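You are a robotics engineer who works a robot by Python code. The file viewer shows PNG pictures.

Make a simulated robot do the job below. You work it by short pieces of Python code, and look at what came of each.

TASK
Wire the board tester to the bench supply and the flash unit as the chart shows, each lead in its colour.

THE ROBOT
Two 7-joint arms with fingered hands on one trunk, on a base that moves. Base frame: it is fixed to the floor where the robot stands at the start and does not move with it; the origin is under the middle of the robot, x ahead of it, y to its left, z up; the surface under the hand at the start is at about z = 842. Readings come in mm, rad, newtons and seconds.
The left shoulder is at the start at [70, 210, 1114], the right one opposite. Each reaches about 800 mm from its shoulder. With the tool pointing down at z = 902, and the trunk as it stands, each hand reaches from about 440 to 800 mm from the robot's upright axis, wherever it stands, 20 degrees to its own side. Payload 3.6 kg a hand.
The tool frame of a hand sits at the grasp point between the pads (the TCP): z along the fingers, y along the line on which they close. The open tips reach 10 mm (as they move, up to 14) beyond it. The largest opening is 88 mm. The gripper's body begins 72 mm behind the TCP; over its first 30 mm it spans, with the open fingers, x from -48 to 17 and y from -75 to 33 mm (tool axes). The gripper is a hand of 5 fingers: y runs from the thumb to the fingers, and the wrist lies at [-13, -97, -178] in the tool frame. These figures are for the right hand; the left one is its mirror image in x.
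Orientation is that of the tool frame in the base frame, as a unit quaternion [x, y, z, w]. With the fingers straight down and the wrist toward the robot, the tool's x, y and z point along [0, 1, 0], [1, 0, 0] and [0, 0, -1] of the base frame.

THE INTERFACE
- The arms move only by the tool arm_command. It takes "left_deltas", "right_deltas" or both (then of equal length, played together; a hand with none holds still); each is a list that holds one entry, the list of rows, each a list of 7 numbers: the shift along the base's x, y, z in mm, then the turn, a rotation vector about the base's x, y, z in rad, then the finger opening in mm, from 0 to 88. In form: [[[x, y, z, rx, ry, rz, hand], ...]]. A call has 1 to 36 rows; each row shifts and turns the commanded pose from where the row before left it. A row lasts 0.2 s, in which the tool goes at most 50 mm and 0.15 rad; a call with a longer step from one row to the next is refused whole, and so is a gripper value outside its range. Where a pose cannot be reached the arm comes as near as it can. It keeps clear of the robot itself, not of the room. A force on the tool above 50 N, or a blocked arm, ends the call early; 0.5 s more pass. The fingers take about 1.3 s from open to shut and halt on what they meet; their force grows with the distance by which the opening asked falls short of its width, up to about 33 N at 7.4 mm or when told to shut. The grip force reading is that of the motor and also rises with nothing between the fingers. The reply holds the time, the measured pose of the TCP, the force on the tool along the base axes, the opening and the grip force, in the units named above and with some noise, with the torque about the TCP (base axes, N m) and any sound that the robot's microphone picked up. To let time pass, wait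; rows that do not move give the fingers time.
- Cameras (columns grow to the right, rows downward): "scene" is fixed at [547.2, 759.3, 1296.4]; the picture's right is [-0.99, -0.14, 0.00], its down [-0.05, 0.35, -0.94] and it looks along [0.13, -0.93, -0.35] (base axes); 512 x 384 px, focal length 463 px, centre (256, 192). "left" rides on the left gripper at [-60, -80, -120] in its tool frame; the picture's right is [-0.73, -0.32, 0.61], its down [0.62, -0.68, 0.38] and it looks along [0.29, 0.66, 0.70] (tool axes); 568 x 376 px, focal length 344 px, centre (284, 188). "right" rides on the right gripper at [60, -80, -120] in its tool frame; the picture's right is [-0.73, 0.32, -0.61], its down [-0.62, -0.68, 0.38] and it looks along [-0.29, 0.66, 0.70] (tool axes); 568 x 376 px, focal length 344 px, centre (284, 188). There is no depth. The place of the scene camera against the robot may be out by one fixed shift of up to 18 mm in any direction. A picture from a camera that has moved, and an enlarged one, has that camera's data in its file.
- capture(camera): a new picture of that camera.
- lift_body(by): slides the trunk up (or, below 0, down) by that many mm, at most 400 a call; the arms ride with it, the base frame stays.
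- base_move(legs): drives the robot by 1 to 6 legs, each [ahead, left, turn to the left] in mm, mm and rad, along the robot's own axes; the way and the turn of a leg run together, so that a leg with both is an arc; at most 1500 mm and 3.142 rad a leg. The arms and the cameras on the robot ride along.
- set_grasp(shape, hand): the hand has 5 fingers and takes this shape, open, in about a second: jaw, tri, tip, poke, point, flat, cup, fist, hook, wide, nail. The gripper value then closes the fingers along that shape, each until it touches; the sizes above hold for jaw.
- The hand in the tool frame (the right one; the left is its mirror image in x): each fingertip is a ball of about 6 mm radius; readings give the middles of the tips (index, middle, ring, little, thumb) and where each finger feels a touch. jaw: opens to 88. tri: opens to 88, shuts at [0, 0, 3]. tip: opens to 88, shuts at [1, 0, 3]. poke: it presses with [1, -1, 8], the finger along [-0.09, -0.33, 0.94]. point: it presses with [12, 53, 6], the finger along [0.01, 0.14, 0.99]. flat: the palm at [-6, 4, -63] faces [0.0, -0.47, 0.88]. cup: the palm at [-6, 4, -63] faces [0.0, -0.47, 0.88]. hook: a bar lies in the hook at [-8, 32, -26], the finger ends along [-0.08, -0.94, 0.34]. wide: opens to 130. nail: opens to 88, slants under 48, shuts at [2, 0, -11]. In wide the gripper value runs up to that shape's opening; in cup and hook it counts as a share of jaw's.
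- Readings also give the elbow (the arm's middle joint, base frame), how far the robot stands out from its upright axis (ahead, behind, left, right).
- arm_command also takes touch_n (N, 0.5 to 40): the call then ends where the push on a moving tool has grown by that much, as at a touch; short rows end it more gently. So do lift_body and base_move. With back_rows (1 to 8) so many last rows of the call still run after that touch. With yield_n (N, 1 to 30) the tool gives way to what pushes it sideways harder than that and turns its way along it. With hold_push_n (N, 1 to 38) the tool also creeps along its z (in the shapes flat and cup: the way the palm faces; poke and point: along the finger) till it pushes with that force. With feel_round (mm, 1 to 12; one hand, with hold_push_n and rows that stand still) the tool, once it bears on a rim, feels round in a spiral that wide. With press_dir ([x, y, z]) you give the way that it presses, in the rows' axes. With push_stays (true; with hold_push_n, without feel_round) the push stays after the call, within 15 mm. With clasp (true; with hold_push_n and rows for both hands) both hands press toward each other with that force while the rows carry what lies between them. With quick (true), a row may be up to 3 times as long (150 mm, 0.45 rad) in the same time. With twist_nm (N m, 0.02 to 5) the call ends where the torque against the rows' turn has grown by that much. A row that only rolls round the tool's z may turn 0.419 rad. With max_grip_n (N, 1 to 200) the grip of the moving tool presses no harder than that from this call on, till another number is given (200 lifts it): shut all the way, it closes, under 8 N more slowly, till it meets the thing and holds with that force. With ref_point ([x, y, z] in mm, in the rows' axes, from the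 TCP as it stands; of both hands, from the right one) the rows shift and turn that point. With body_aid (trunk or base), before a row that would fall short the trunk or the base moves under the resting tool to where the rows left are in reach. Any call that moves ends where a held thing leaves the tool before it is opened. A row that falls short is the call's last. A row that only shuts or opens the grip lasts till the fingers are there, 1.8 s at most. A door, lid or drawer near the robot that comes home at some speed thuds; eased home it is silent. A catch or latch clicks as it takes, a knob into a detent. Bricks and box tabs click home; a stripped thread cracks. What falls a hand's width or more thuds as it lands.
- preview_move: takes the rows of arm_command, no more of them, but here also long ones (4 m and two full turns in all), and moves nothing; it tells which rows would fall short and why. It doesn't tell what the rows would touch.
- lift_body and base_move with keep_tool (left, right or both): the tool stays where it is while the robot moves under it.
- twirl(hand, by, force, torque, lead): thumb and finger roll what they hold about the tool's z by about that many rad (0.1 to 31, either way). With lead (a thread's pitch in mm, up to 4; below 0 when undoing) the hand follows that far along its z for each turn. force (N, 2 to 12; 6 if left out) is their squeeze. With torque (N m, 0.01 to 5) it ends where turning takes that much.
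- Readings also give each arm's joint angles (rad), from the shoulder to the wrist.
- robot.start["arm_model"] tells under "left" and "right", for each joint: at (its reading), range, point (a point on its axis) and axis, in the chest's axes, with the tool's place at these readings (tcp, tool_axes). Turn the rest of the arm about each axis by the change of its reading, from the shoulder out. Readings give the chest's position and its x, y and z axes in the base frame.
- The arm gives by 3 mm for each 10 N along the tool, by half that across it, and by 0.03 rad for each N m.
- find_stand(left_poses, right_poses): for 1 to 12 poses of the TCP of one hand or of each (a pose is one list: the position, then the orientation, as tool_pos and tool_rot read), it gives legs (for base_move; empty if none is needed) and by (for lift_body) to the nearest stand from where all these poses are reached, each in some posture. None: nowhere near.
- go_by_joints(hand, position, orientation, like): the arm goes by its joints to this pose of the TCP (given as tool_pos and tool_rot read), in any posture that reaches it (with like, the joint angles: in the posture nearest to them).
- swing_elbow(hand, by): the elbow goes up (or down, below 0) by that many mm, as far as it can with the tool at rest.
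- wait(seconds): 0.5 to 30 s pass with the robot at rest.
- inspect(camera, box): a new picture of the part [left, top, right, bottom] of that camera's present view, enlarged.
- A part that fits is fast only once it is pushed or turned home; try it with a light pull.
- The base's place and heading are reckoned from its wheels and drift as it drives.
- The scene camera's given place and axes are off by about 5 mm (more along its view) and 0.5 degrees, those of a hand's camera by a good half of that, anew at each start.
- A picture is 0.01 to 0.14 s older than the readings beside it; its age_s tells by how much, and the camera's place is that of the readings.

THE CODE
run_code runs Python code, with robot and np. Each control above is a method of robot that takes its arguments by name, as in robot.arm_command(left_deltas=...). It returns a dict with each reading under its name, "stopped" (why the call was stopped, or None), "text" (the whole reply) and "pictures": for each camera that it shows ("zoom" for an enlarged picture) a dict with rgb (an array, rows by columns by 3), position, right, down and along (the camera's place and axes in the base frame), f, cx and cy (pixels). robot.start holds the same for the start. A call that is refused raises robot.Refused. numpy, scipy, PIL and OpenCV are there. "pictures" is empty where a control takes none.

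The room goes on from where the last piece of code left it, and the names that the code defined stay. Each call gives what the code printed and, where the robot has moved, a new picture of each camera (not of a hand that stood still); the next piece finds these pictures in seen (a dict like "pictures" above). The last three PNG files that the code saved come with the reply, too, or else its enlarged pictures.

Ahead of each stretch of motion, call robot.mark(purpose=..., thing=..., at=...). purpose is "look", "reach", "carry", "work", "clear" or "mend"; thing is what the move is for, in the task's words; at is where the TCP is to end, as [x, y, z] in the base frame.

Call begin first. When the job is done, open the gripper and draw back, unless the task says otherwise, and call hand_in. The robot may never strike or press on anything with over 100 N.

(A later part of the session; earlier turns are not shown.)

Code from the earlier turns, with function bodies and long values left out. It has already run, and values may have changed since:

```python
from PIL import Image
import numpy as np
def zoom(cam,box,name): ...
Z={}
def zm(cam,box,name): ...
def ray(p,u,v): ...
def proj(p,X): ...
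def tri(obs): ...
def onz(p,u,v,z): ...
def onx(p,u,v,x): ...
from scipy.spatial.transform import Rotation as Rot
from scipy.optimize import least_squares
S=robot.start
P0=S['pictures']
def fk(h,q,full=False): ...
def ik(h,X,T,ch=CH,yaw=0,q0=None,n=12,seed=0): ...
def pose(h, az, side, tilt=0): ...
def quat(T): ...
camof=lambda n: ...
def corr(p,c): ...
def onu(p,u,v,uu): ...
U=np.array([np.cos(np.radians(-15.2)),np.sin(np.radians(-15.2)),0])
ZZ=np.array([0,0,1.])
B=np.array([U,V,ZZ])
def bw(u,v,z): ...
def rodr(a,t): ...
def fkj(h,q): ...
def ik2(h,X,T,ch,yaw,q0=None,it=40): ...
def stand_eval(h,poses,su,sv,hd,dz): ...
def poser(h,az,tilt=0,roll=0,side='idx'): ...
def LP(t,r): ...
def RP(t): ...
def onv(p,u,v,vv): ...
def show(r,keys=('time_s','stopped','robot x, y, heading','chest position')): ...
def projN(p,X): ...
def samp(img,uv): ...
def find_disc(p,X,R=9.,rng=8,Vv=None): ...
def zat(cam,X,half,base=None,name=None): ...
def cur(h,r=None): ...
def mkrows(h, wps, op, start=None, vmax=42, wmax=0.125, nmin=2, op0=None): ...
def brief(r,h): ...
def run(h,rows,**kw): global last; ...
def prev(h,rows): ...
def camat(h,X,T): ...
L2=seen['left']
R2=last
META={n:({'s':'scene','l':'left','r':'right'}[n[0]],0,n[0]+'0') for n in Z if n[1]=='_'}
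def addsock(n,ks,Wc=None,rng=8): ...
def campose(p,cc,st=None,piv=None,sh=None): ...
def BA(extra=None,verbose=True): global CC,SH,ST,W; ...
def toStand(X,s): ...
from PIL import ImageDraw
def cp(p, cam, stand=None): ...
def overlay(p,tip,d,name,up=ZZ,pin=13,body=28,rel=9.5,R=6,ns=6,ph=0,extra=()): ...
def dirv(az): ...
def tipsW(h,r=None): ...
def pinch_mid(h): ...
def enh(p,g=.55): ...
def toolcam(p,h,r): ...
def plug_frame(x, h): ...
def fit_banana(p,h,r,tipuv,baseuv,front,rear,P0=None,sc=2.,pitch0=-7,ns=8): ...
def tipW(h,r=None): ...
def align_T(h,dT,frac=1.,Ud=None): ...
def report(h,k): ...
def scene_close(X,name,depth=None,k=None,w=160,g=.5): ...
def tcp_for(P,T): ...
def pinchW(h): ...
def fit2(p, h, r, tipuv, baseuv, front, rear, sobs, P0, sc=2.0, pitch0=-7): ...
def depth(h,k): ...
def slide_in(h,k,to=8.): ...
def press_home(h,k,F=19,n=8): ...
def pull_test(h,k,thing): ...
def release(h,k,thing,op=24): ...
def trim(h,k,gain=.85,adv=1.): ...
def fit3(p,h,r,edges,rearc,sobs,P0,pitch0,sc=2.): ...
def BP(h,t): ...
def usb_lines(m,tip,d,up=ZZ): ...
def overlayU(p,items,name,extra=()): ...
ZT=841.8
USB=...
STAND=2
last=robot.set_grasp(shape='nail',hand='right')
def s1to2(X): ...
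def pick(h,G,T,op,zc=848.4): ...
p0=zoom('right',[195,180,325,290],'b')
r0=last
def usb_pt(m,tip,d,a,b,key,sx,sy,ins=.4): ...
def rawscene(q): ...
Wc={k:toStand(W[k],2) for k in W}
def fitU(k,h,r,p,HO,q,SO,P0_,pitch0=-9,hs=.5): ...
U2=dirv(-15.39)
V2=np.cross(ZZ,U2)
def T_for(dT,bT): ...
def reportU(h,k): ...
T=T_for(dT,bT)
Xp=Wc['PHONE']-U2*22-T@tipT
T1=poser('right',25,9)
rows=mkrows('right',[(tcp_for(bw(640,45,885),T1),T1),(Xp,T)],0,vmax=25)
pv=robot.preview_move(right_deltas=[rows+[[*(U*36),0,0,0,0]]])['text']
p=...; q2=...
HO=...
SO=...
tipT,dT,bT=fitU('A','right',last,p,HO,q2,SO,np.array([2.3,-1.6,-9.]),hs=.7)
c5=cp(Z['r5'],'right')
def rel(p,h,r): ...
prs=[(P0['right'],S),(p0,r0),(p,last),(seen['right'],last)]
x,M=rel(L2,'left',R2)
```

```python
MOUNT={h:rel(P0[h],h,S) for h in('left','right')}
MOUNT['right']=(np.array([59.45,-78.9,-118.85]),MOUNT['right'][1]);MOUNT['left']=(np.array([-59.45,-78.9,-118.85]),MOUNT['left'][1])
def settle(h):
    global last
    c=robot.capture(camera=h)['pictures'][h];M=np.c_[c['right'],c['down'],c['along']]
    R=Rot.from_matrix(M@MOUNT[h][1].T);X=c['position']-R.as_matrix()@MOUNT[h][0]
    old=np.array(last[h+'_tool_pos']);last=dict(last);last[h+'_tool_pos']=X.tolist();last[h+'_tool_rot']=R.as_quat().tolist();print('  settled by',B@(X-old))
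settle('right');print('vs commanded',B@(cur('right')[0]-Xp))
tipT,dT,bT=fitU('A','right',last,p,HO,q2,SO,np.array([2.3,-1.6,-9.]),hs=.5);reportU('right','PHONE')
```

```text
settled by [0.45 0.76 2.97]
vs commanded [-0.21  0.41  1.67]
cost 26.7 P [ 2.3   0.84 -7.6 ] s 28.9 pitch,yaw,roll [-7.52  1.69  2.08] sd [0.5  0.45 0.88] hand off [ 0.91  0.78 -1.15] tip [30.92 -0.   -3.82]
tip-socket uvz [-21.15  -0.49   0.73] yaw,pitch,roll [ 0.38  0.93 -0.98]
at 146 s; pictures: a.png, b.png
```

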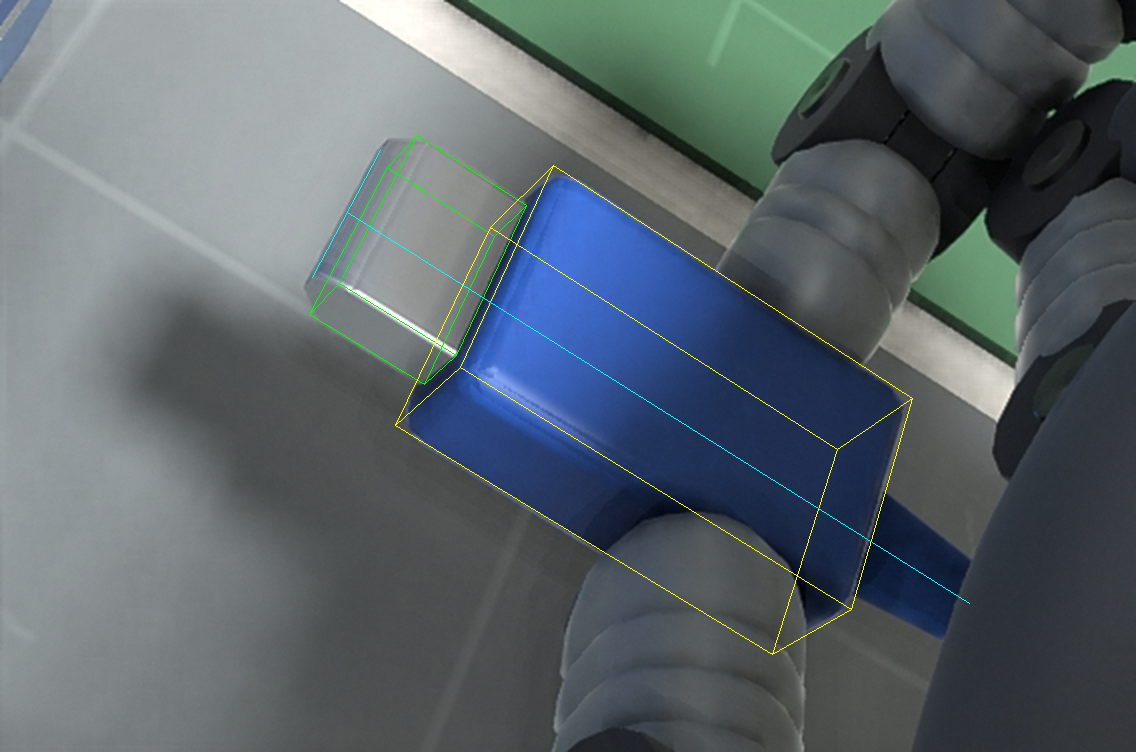

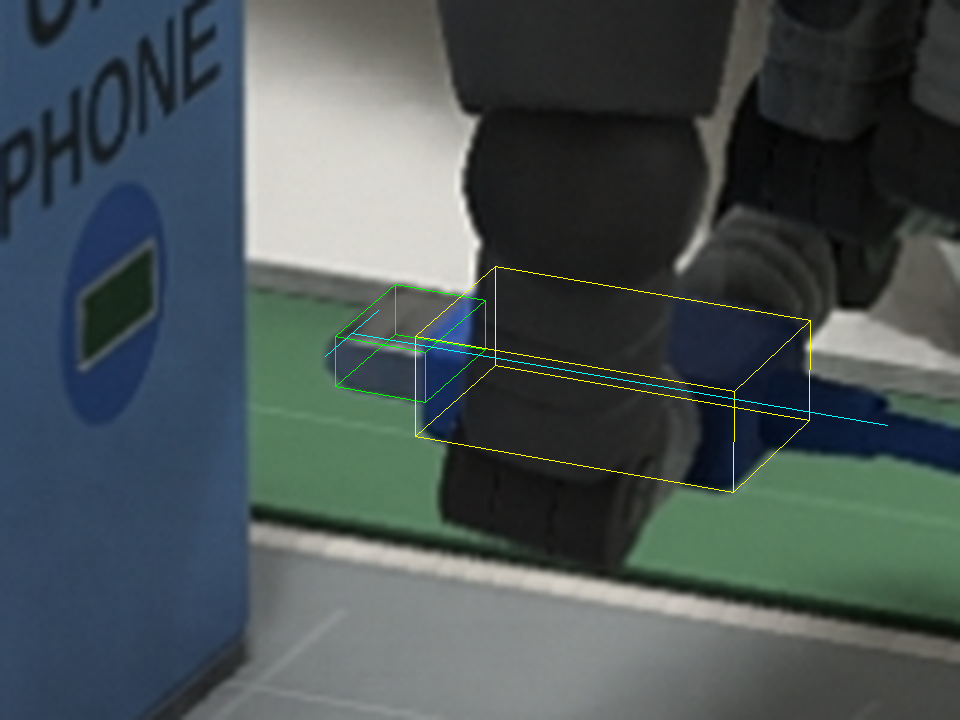

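```python
pz=zoom('right',[125,150,220,213],'c');cz=cp(pz,'right');print(pz['position'],pz['age_s'])
im=Image.fromarray(enh(pz,1.0)['rgb']).resize((1136,752),Image.LANCZOS);dr=ImageDraw.Draw(im)
t=np.linspace(0,2*np.pi,60);ring=Wc['PHONE']+10*(np.outer(np.cos(t),V2)+np.outer(np.sin(t),ZZ))
dr.line([tuple(x) for x in 2*projN(cz,ring)],fill='yellow')
rect=Wc['PHONE']+np.array([V2*7*a+ZZ*3.3*b for a,b in((1,1),(-1,1),(-1,-1),(1,-1),(1,1))]);dr.line([tuple(x) for x in 2*projN(cz,rect)],fill='red');im.save('c.png')
pw=zoom('right',[100,95,340,254],'a');cw=cp(pw,'right')
sw=zoom('scene',[215,165,310,236],'b');sw=cp(sw,'scene',2)
```

```text
[ 744.7 -174.6  999.7] 0.014
at 146 s; pictures: c.png, a.png, b.png
```

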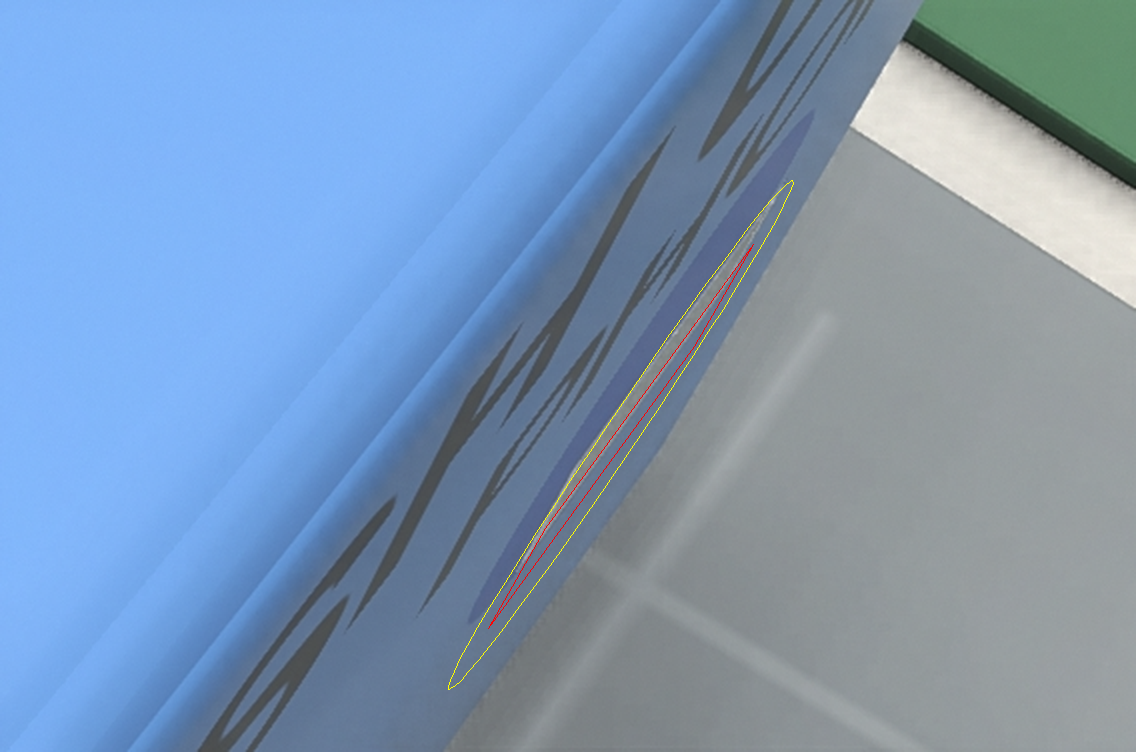

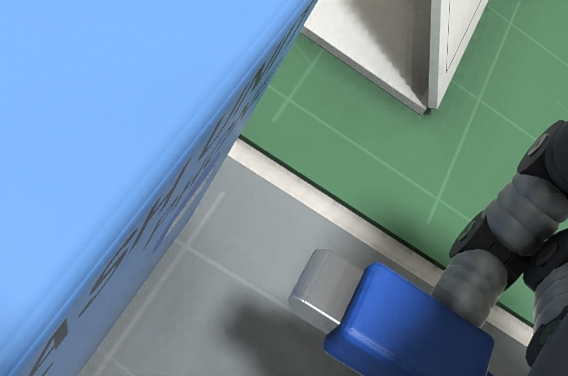

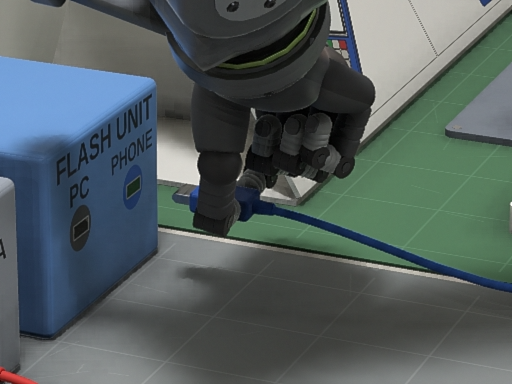

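```python
def nomcam(p,h):
    o=dict(p);o['position']=MOUNT[h][0];M=MOUNT[h][1];o.update(right=M[:,0],down=M[:,1],along=M[:,2]);return campose(o,CC[h])
def handpose(h,p):
    M=np.c_[p['right'],p['down'],p['along']];R=Rot.from_matrix(M@MOUNT[h][1].T);X=p['position']-R.as_matrix()@MOUNT[h][0]
    X2,T2=np.array(last.get('_raw',last)[h+'_tool_pos']),Rot.from_quat(last.get('_raw',last)[h+'_tool_rot'])
    return (X+X2)/2,Rot.concatenate([R,T2]).mean().as_matrix()
def fitU2(k,h,sock,p,HO,q,SO,refs,P0_,pitch0=-9,hs=1.,Psd=(.3,1.,1.2)):
    # refs: [(hand picture, world point, uv at 2x)]
    m=USB[k];c=nomcam(p,h);Xh,Tm=handpose(h,p);q=cp(rawscene(q),'scene',STAND)
    def fr(x):
        tip,d,a,b=plug_frame(x,h);return tip,d,a*np.cos(x[6])+b*np.sin(x[6]),b*np.cos(x[6])-a*np.sin(x[6])
    def res(x):
        F=fr(x);o=[]
        for key,sx,sy,uv in HO:
            X=usb_pt(m,*F,key,sx,sy);o.append((proj(c,X)-np.array(uv)/2)*np.linalg.norm(X-c['position'])/c['f']/(.2 if key in'cm' else .3))
        for key,sx,sy,uv in SO:
            X=Xh+x[7:10]+Tm@usb_pt(m,*F,key,sx,sy);o.append((proj(q,X)-np.array(uv)/2)*np.linalg.norm(X-q['position'])/q['f']/.35)
        for pp,Xw,uv in refs:
            cc=nomcam(pp,h);X=Tm.T@(Xw-Xh-x[7:10]);o.append((proj(cc,X)-np.array(uv)/2)*np.linalg.norm(X-cc['position'])/cc['f']/.25)
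        o+=[(x[:3]-P0_)/Psd,[(x[4]-np.radians(pitch0))/.15,x[5]/.15,x[6]/.15],x[7:10]/hs]
        return np.concatenate(o)
    s=least_squares(res,np.r_[P0_,28,np.radians(pitch0),0,0,0,0,0]);x=s.x;tip,d,a,b=fr(x)
    e=Xh+x[7:10]+Tm@tip-Wc[sock];dw=Tm@d;bw_=Tm@b
    print('cost',round(s.cost,1),'P',x[:3],'s',round(x[3],1),'in hand p,y,r',np.degrees(x[4:7]),'hand off',B@x[7:10])
    print('tip-socket',np.array([e@U2,e@V2,e[2]]),'yaw,pitch,roll',np.degrees([dw@V2,dw[2],-bw_@V2]))
    overlayU(c,[(m,tip,d,b)],'a');overlayU(q,[(m,Xh+x[7:10]+Tm@tip,dw,bw_)],'b')
    return tip,d,b,Xh+x[7:10],Tm
raw=dict(last);raw['right_tool_pos']=(B.T@np.array([720.59,-57.89,874.4])).tolist();last['_raw']=raw
tipT,dT,bT,Xt,Tt=fitU2('A','right','PHONE',p,HO,q2,SO,[(pz,Wc['PHONE'],(642,366))],np.array([2.3,-1.4,-9.]))
print('true vs commanded',B@(Xt-Xp))
```

```text
cost 26.3 P [ 2.31 -0.24 -9.26] s 29.5 in hand p,y,r [-7.28  1.88  2.72] hand off [-0.03  1.61 -0.65]
tip-socket [-21.94   1.16   1.45] yaw,pitch,roll [ 0.58  1.16 -0.36]
true vs commanded [-0.46  1.64 -0.47]
at 146 s; pictures: a.png, b.png
```

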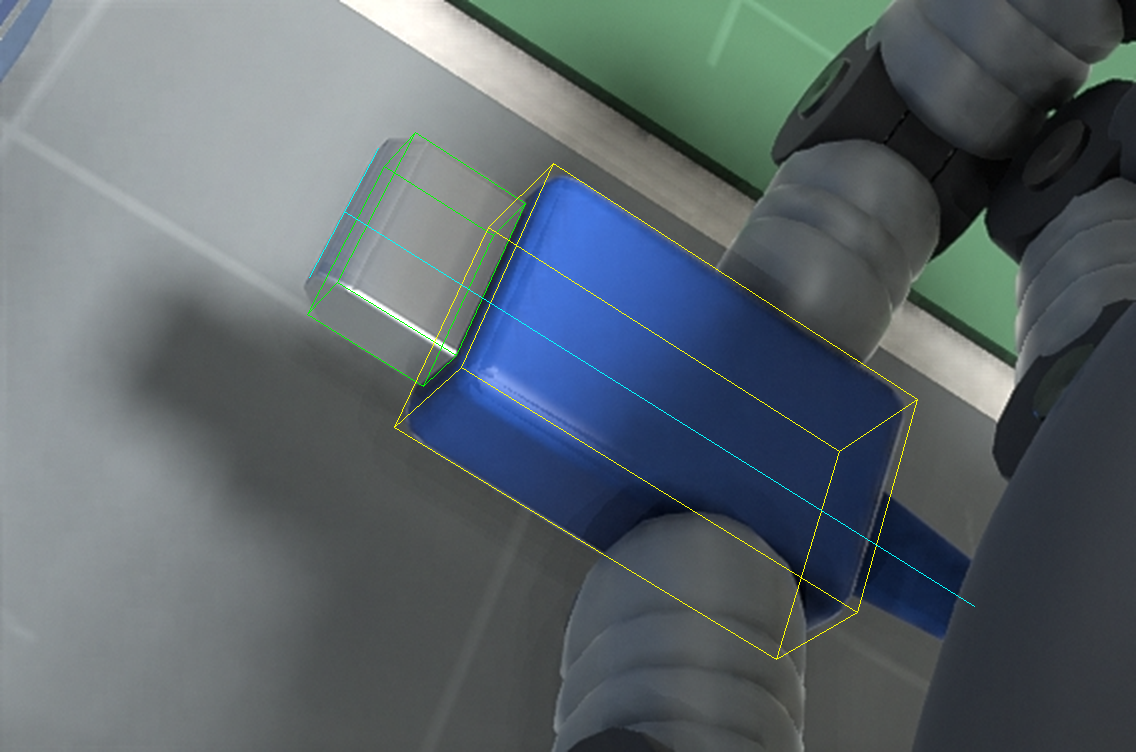

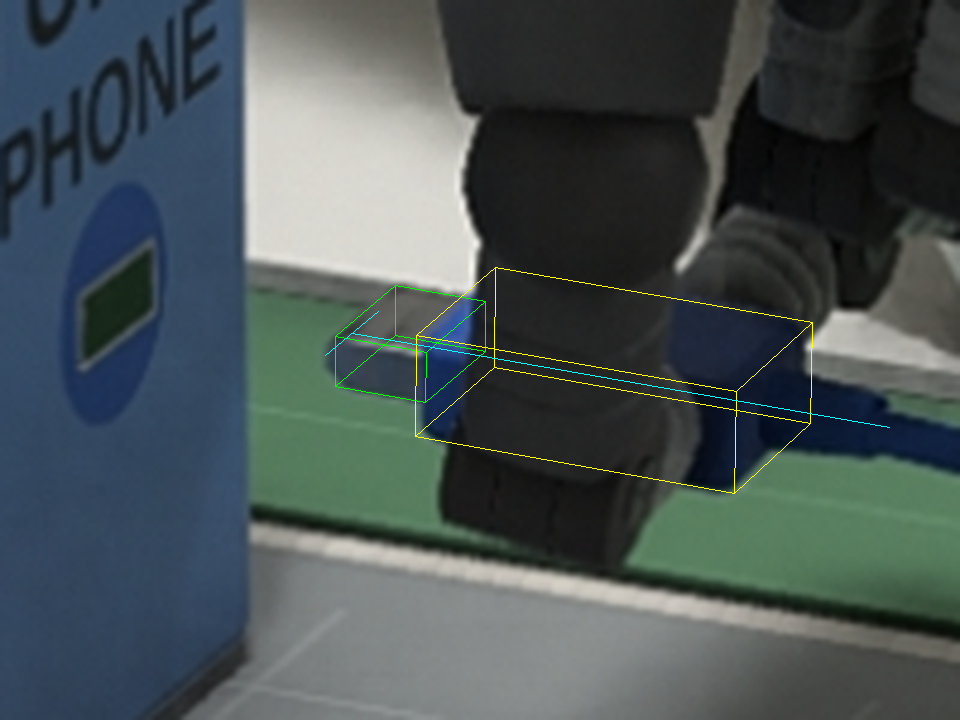

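```python
robot.mark(purpose='work',thing='blue lead, large plug into PHONE',at=(Wc['PHONE']+U2*9.2-Tt@tipT).tolist())
Tg=T_for(dT,bT);Tg=Rot.from_rotvec(.8*Rot.from_matrix(Tg@Tt.T).as_rotvec()).as_matrix()@Tt
Xg=Wc['PHONE']-U2*3-Tg@tipT
run('right',mkrows('right',[(Xg,Tg)],0,start=(Xt,Tt),vmax=7,nmin=3));Xt,Tt=Xg,Tg;reportU('right','PHONE')
def lookU(k,sock,dep,w=160):
    global q2,p
    q2=scene_close(Wc[sock]-U*18,'b',None,w=w,g=.7);overlayU(enh(q2,.7),[(USB[k],Wc[sock]+U2*dep,U2)],'b')
    p=zoom('right',[195,180,325,290],'a');overlayU(nomcam(p,'right'),[(USB[k],tipT,dT,bT)],'a')
lookU('A','PHONE',-3)
```

```text
t 147.6 stopped None uvz [738.57 -59.23 872.6 ] F [ 0.05 -0.19 -0.4 ] open 11.1 grip 7.9 q [1.004, 0.667, -1.756, 0.991, 0.731, -1.213, 2.433]
right_fingertips: [[3.5, 9.9, -10.2], [-6.8, -1.6, -49.0], [-21.6, -3.7, -55.3], [-31.3, -4.0, -60.2], [2.0, -13.6, -11.1]]
right_touch: [[2.2, 6.6, -10.1], -, -, -, [1.3, -10.4, -10.7]]
right joints allow a turn about the tool's z of: [0.524, -2.618]
tip-socket uvz [-3.96 -2.45 -1.76] yaw,pitch,roll [0.04 0.08 0.01]
at 148 s; pictures: scene, right, b.png, a.png
```

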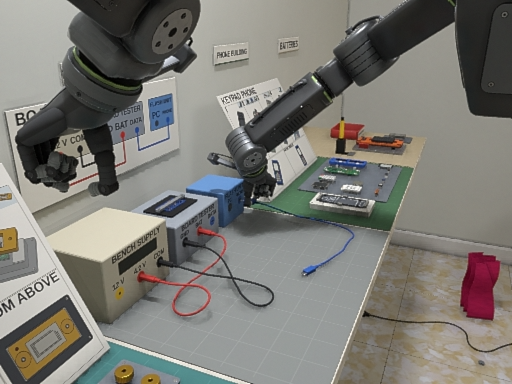

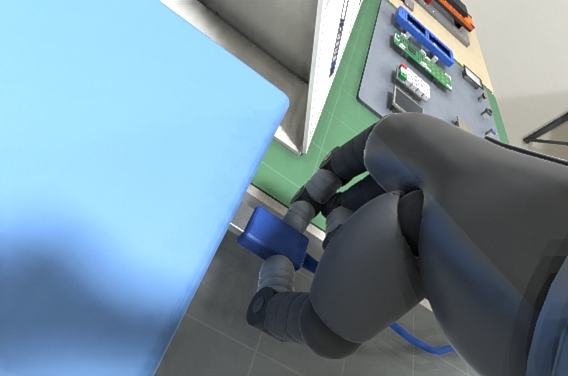

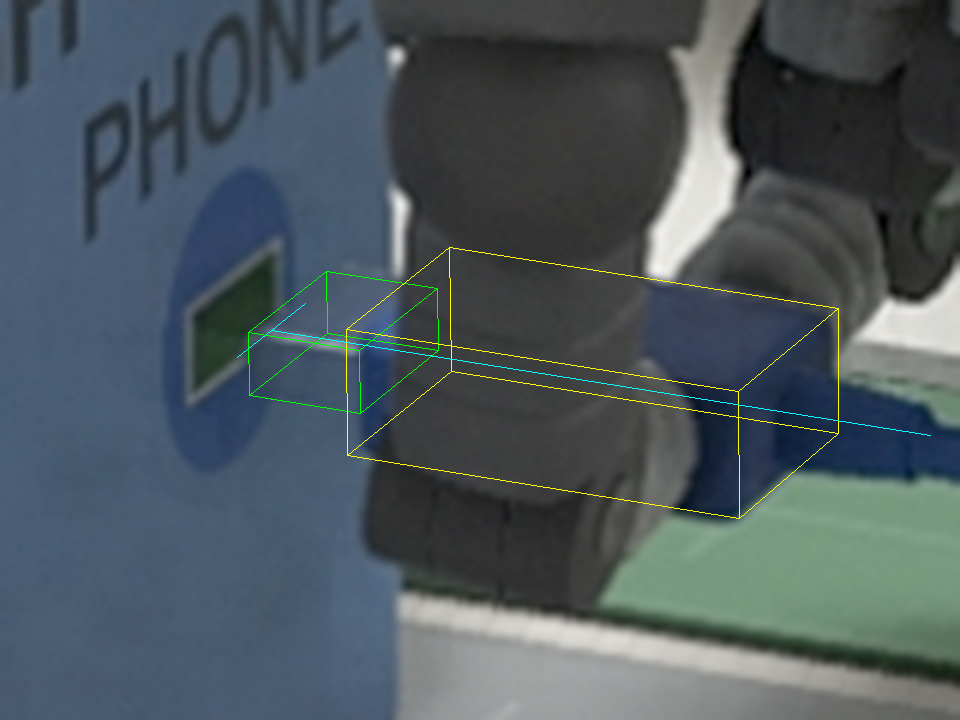

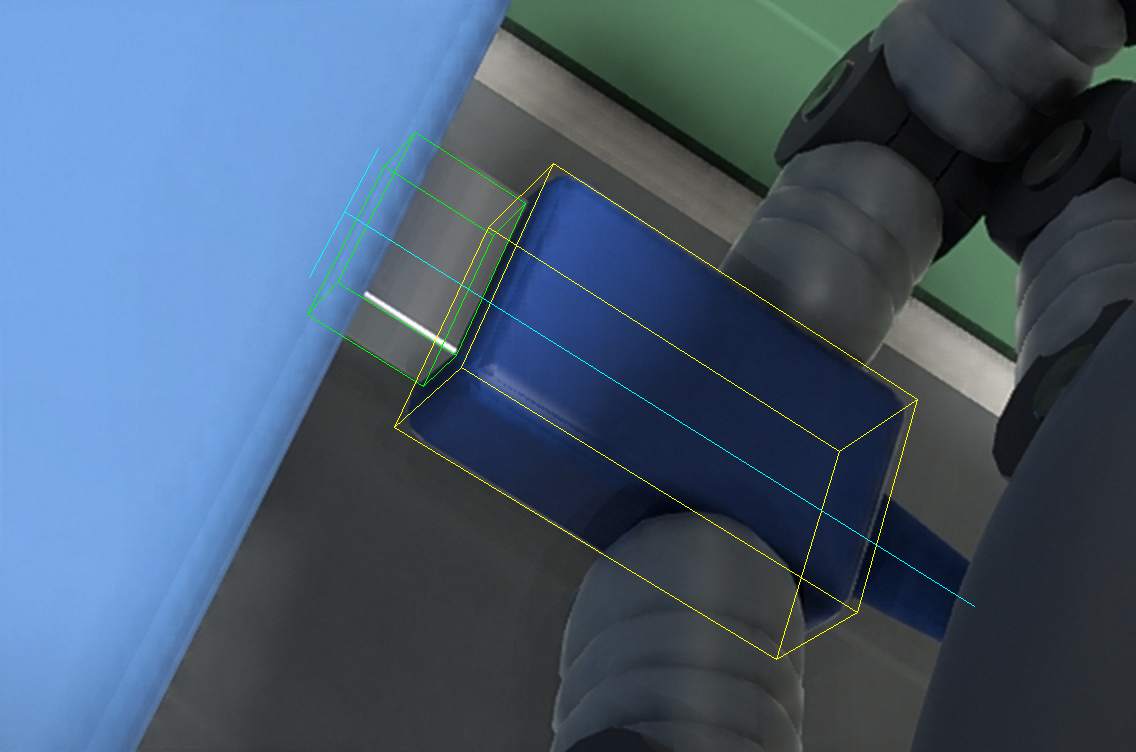

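```python
run('right',[[*(U2*1.6),0,0,0,0]]*6,touch_n=3);reportU('right','PHONE')
lookU('A','PHONE',depth('right','PHONE'))
```

```text
t 149.4 stopped stopped in row 6 (right hand): the force on the tool changed by as much as was asked; the commanded pose now lies on the row's line, as far along as the tool got uvz [745.45 -59.02 873.9 ] F [-1.65 -1.17 -0.2 ] open 10.9 grip 13.0 q [1.004, 0.644, -1.747, 0.946, 0.737, -1.204, 2.412]
right_fingertips: [[3.4, 9.9, -9.7], [-6.8, -1.6, -49.0], [-21.6, -3.7, -55.3], [-31.3, -4.0, -60.2], [2.4, -14.6, -12.3]]
right_touch: [[2.9, 7.4, -9.8], -, -, -, [2.0, -10.0, -10.2]]
right joints allow a turn about the tool's z of: [0.524, -2.618]
stopped in row 6 (right hand): the force on the tool changed by as much as was asked; the commanded pose now lies on the row's line, as far along as the tool got
tip-socket uvz [ 2.92 -2.24 -0.46] yaw,pitch,roll [0.04 0.08 0.01]
at 149 s; pictures: scene, right, b.png, a.png
```

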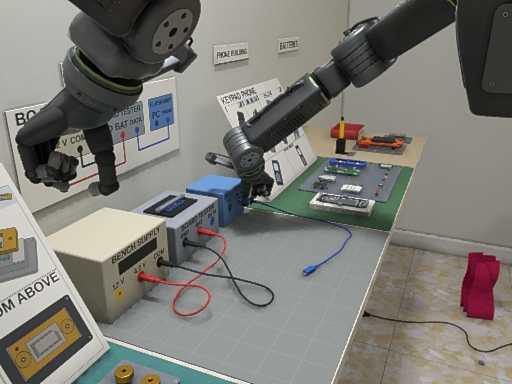

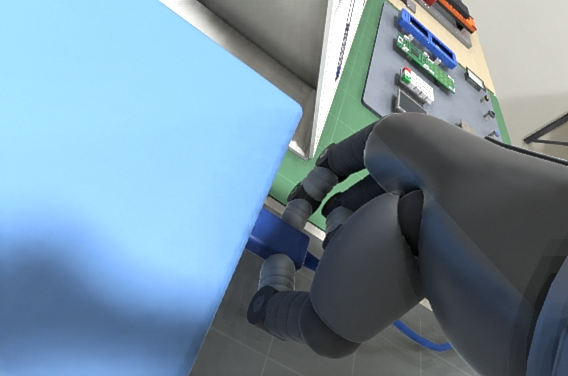

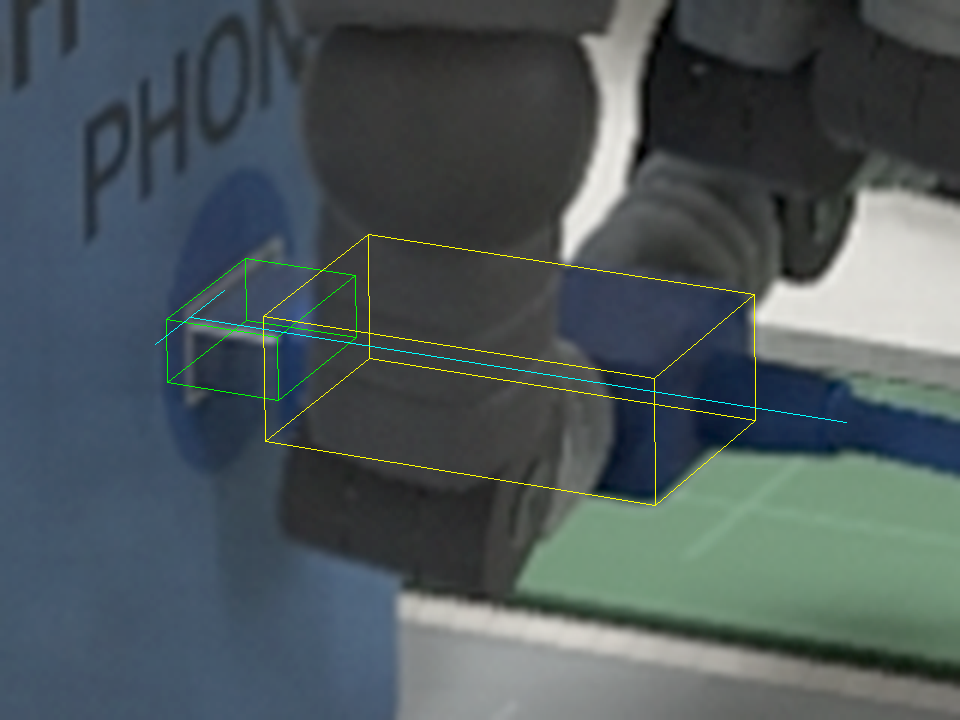

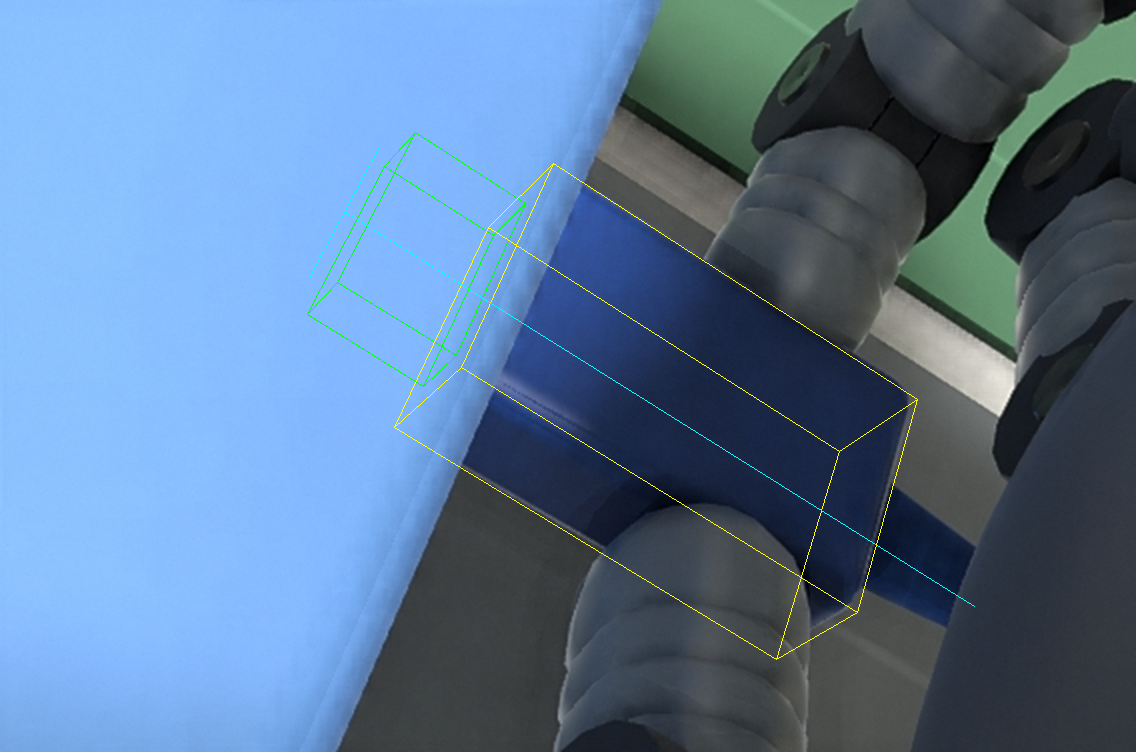

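```python
r=run('right',[[0,0,0,0,0,0,0]]*10,hold_push_n=19,press_dir=U2.tolist(),max_grip_n=25);reportU('right','PHONE')
lookU('A','PHONE',9.2)
```

```text
t 151.5 stopped None uvz [749.86 -59.99 873.  ] F [-16.58  -1.91  -0.8 ] open 9.7 grip 25.3 q [0.998, 0.607, -1.737, 0.874, 0.747, -1.183, 2.381]
right_mean force: [-12.04, 2.67, -0.65]
right_fingertips: [[2.8, 10.4, -11.3], [-6.8, -1.6, -49.0], [-21.6, -3.7, -55.3], [-31.3, -4.0, -60.2], [-1.0, -12.9, -11.3]]
right_touch: [[2.3, 6.2, -10.7], -, -, -, [-2.4, -9.0, -9.6]]
right joints allow a turn about the tool's z of: [0.349, -2.443]
tip-socket uvz [ 7.29 -3.33 -1.22] yaw,pitch,roll [-0.2   0.33 -0.06]
at 152 s; pictures: scene, right, b.png, a.png
```

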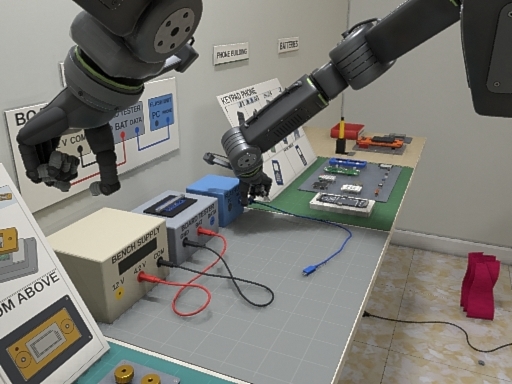

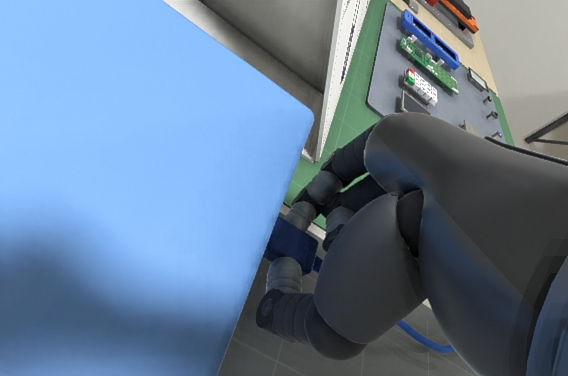

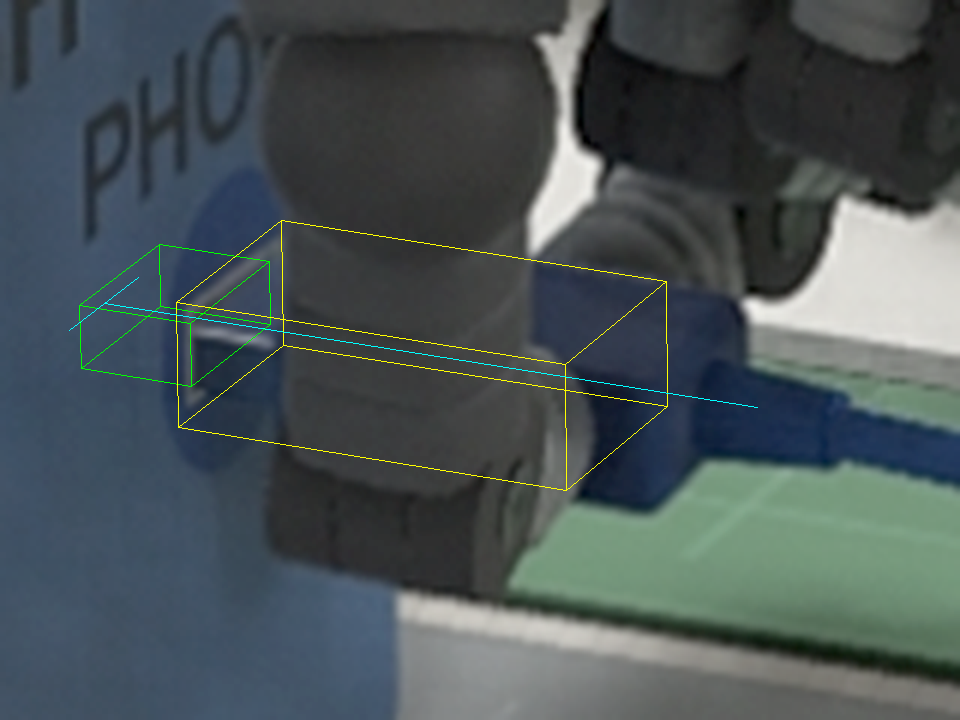

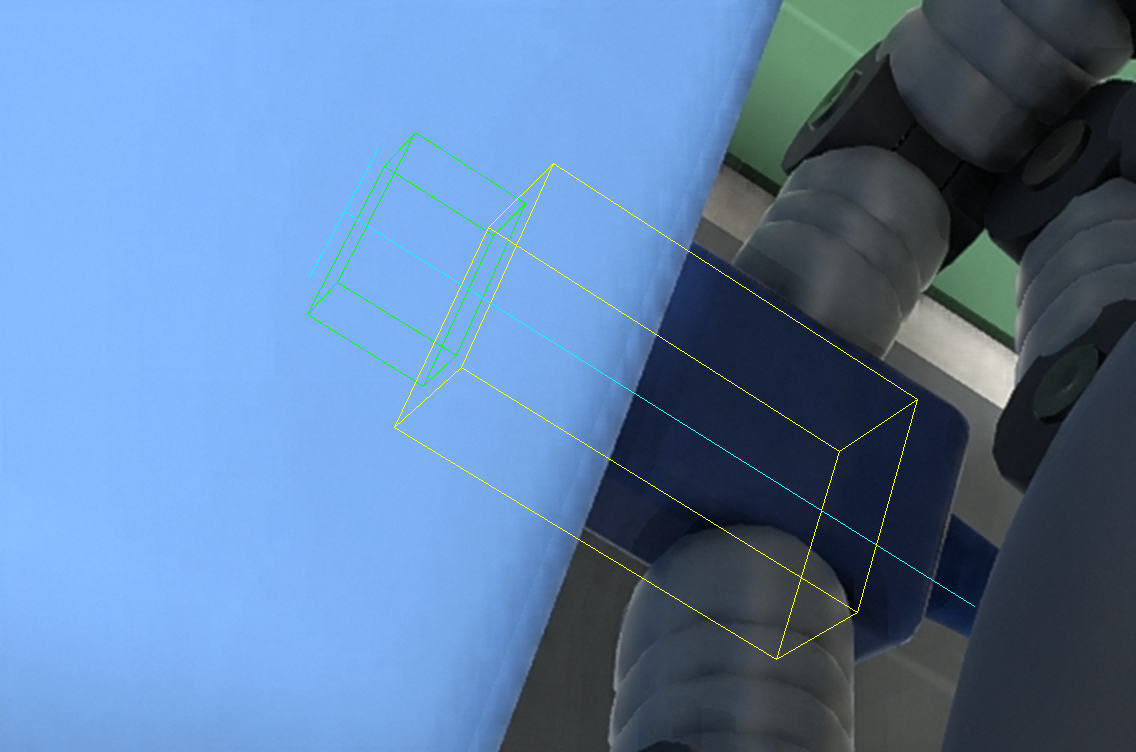

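```python
print(last['right_wrist_torque'],B@np.array(last['right_wrist_torque']))
r=run('right',[[0,0,0,0,0,0,0]]*6,hold_push_n=20,press_dir=U2.tolist(),feel_round=2);reportU('right','PHONE')
lookU('A','PHONE',9.2)
```

```text
[0.05, -0.18, -0.01] [ 0.1  -0.16 -0.01]
t 165.3 stopped stopped in row 6 (right hand): it sank and bears again, or is held from two sides; the commanded pose is now the measured one uvz [757.92 -59.15 873.1 ] F [-10.07   0.06   2.7 ] open 9.7 grip 24.6 q [0.988, 0.52, -1.705, 0.721, 0.738, -1.21, 2.225]
right_mean force: [-5.73, 3.09, -0.13]
right_fingertips: [[3.2, 9.8, -10.1], [-6.8, -1.6, -49.0], [-21.6, -3.7, -55.3], [-31.3, -4.0, -60.2], [2.0, -12.9, -12.3]]
right_touch: [[2.6, 7.4, -10.1], -, -, -, [1.5, -10.0, -11.5]]
right joints allow a turn about the tool's z of: [0.175, -2.443]
the right tool went since the first touch: [7.3, -2.7, 0.0]
heard: snap
stopped in row 6 (right hand): it sank and bears again, or is held from two sides; the commanded pose is now the measured one
tip-socket uvz [16.   -0.45 -3.92] yaw,pitch,roll [ 2.6  -4.76 -3.39]
at 165 s; pictures: scene, right, b.png, a.png
```

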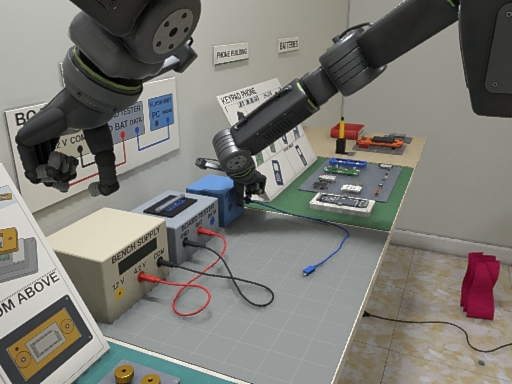

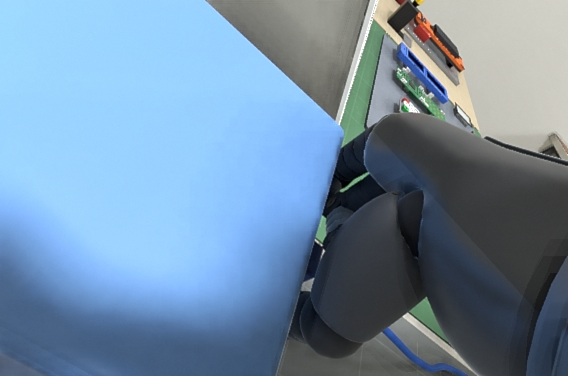

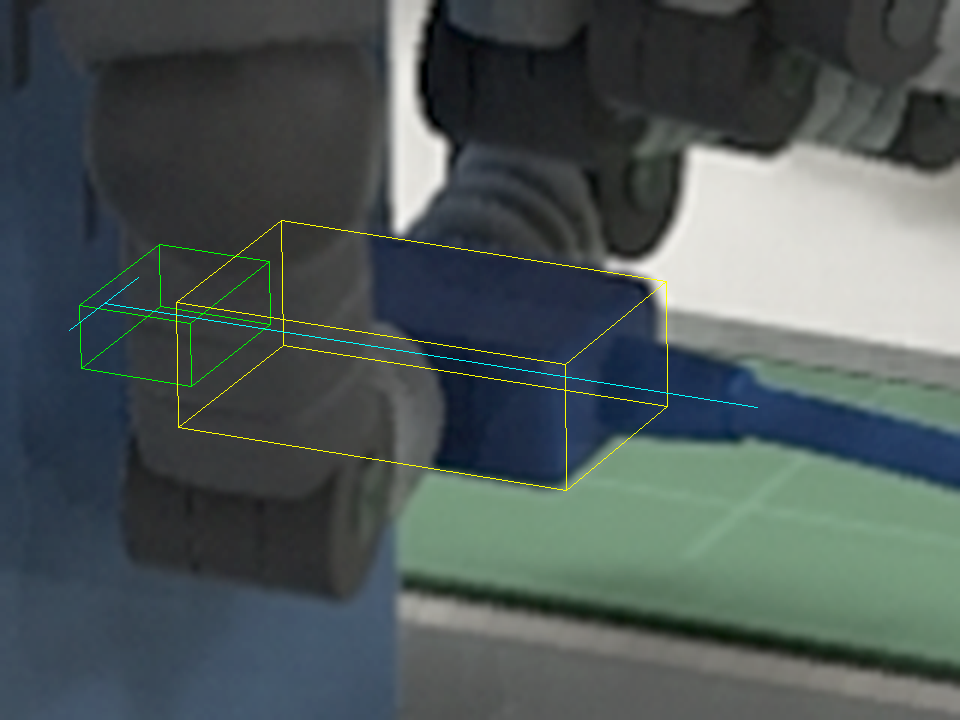

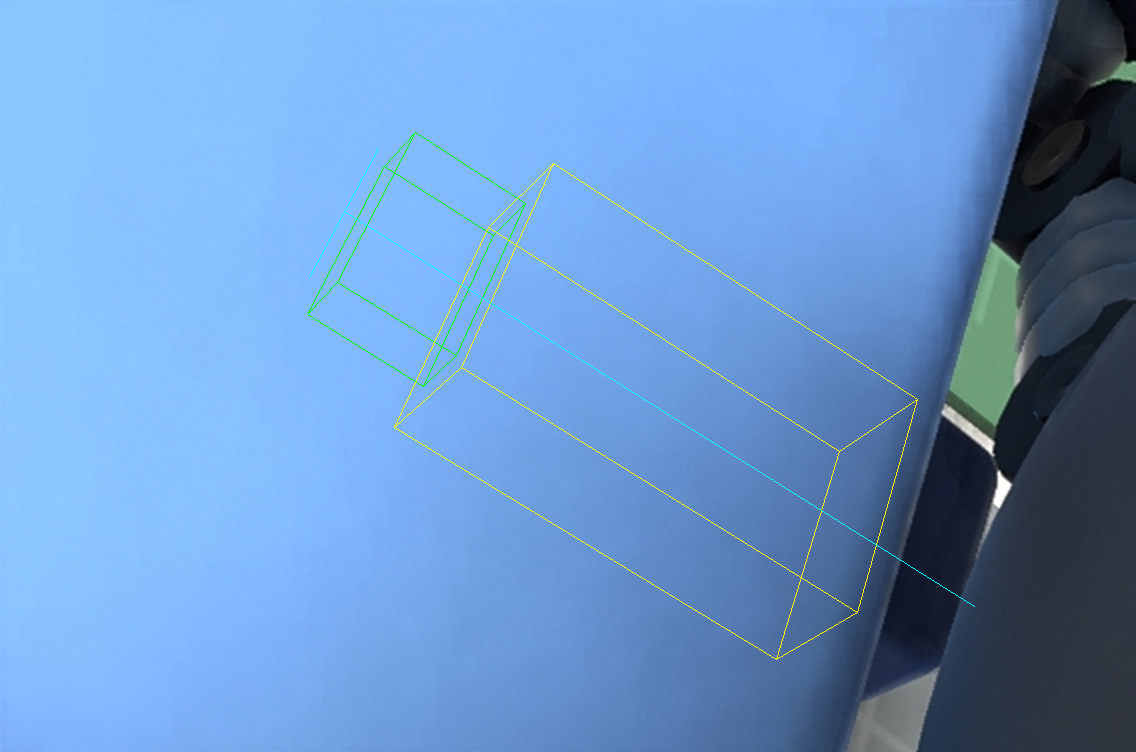

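```python
robot.mark(purpose='work',thing='blue lead plug in PHONE, light pull',at=cur('right')[0].tolist())
run('right',[[0,0,0,0,0,0,0]]*5,hold_push_n=2,press_dir=(-U2).tolist());reportU('right','PHONE')
qC=scene_close(bw(540,130,846),'b',None,w=160,g=.8)
Image.fromarray(zoom('scene',[220,180,380,300],'a')['rgb']).resize((1024,768),Image.LANCZOS).save('a.png')
```

```text
t 166.7 stopped None uvz [754.06 -58.65 872.  ] F [ 4.55  1.96 -0.3 ] open 9.7 grip 25.7 q [0.988, 0.557, -1.707, 0.796, 0.724, -1.232, 2.251]
right_mean force: [-0.36, 0.52, 1.33]
right_fingertips: [[3.2, 9.8, -10.1], [-6.8, -1.6, -49.0], [-21.6, -3.7, -55.3], [-31.3, -4.0, -60.2], [5.3, -13.9, -11.8]]
right_touch: [[2.9, 6.9, -9.8], -, -, -, [3.4, -9.9, -12.5]]
right joints allow a turn about the tool's z of: [0.175, -2.443]
tip-socket uvz [12.16  0.1  -5.15] yaw,pitch,roll [ 2.71 -5.   -3.32]
at 167 s; pictures: scene, right, b.png, a.png
```

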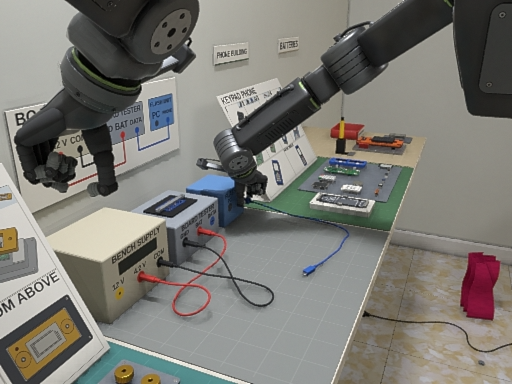

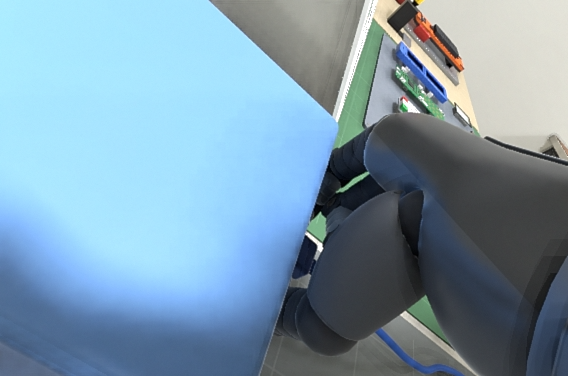

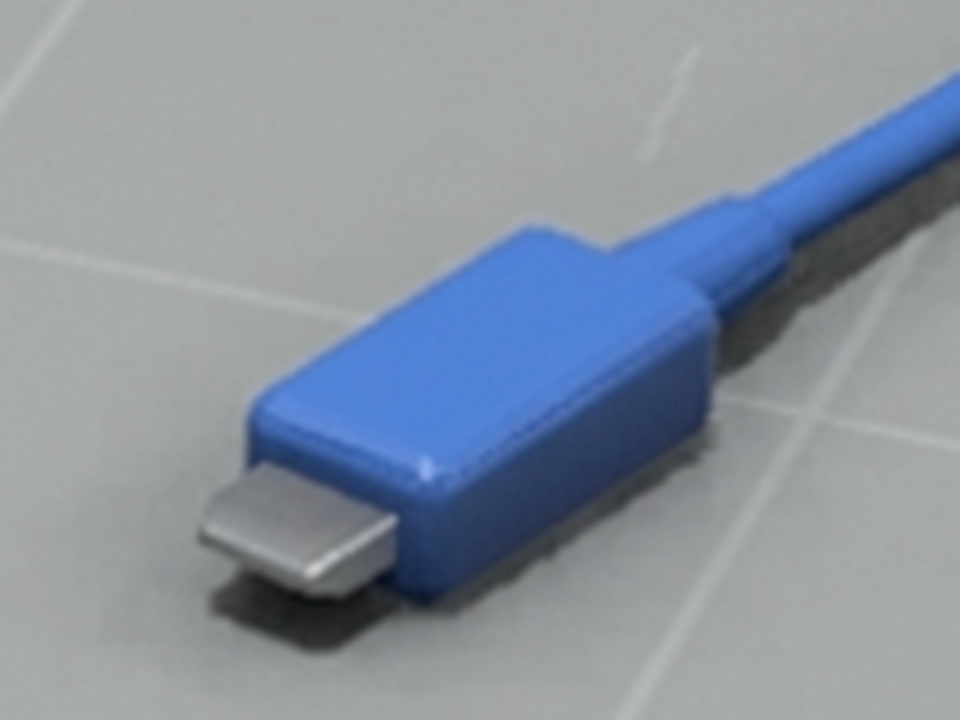

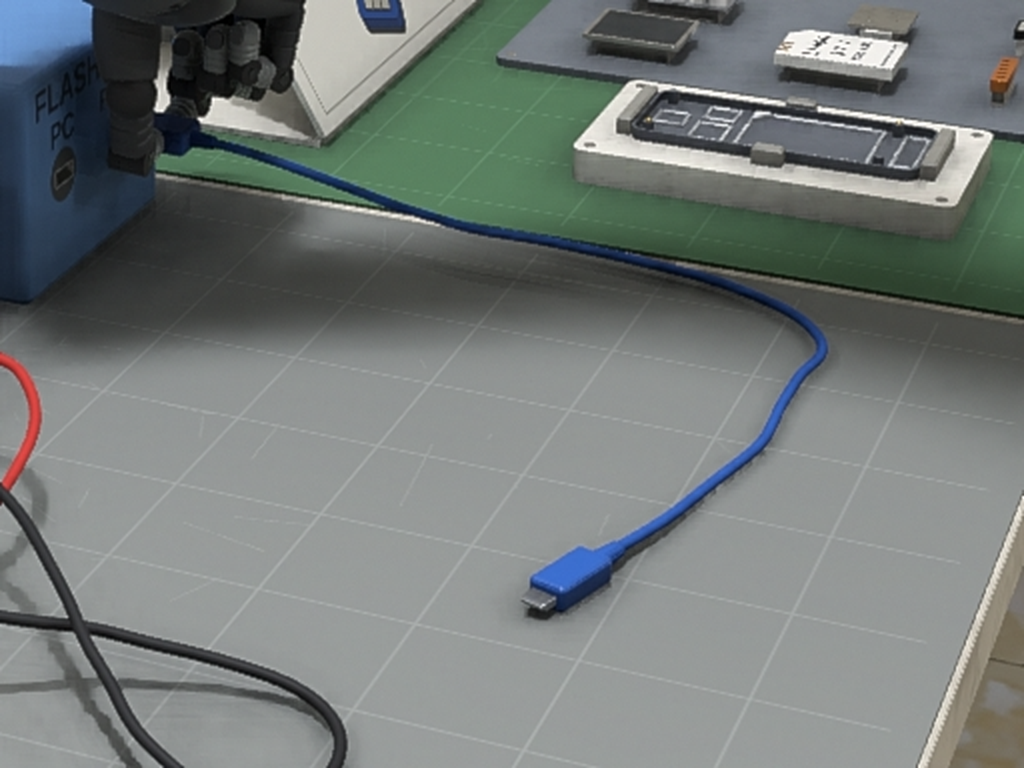

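```python
def fit_table(k,cam,O,t0,az0):
    m=USB[k]
    def res(x):
        d=dirv(x[2]);a=np.cross(ZZ,d);tip=np.r_[x[:2],ZT+.2+m['bh']/2]
        return np.concatenate([(proj(cam,usb_pt(m,tip,d,a,ZZ,key,sx,sy))-np.array(uv)/2) for key,sx,sy,uv in O])
    s=least_squares(res,np.r_[t0[:2],az0]);print('rms px',np.sqrt(np.mean(s.fun**2)).round(1));return np.r_[s.x[:2],ZT+.2+m['bh']/2],s.x[2]
tipC,azC=fit_table('C',qC,[('c',1,1,(330,556)),('c',-1,1,(222,498)),('m',1,1,(396,516)),('m',-1,1,(264,464)),('f',1,1,(430,480)),('f',-1,1,(252,412)),('f',1,-1,(430,598)),('r',-1,1,(533,227)),('r',1,1,(710,305)),('r',1,-1,(710,420)),('e',0,0,(768,228))],Wc['Ctip'],55)
print(B@tipC,azC)
G=tipC-dirv(azC)*25.5;G[2]=848;T=poser('right',azC,8)
X,Tm=cur('right');robot.mark(purpose='clear',thing='blue lead plug in PHONE',at=(X-U*12+ZZ*28).tolist())
run('right',[[0,0,0,0,0,0,30],[*(-U*1.5),0,0,0,30],[*(-U*3+ZZ*8),0,0,0,30],[*(-U*10+ZZ*20),0,0,0,30]],max_grip_n=5)
robot.mark(purpose='reach',thing='blue lead, small plug',at=tcp_for(G,T).tolist())
T1=poser('right',15,8)
rows=mkrows('right',[(tcp_for(bw(650,20,925),T1),T1),(tcp_for(G+ZZ*50+U*8,T),poser('right',azC-5,8)),(tcp_for(G+ZZ*22,T),T)],22,vmax=32,op0=30)
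pv=robot.preview_move(right_deltas=[rows+[[0,0,-24,0,0,0,22]]])['text'];print(len(rows),pv)
if pv.startswith('every'):
    run('right',rows);print(B@(pinchW('right')-G))
    p=zoom('right',[170,190,310,300],'a');overlayU(cp(p,'right'),[(USB['C'],tipC,dirv(azC))],'a')
    q2=scene_close(Wc['PHONE']-U*18,'b',None,w=200,g=.7);overlayU(enh(q2,.7),[(USB['A'],Wc['PHONE']+U2*9.2,U2)],'b')
```

```text
rms px 2.7
[544.93 153.37 845.75] 56.180953222161506
t 169.4 stopped None uvz [738.04 -60.72 900.2 ] F [-0.18 -0.46  0.2 ] open 29.9 grip 0.0 q [1.023, 0.688, -1.702, 1.045, 0.702, -1.339, 2.311]
right_fingertips: [[1.0, 20.8, -10.7], [-7.7, -2.0, -40.1], [-21.0, -6.0, -47.5], [-30.0, -7.2, -51.5], [1.4, -22.4, -11.4]]
right joints allow a turn about the tool's z of: [0.698, -2.793]
12 every row is in reach
right fingertips at the last pose, as now bent (base frame): [[569.0, -28.0, 845.0], [542.0, -25.0, 873.0], [532.0, -35.0, 878.0], [526.0, -43.0, 882.0], [533.0, -4.0, 846.0]]
t 172.5 stopped None uvz [535.74 129.7  859.7 ] F [-0.18 -0.46  0.1 ] open 22.7 grip 0.0 q [0.822, 0.972, -2.054, 1.97, -0.229, -1.103, 2.304]
right_fingertips: [[1.6, 17.2, -10.0], [-6.8, -2.9, -38.1], [-21.0, -6.0, -47.5], [-30.0, -7.2, -51.5], [0.7, -18.5, -10.9]]
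right joints allow a turn about the tool's z of: [0.873, -1.047]
[-1.07  1.2  23.19]
at 172 s; pictures: scene, right, a.png, b.png
```

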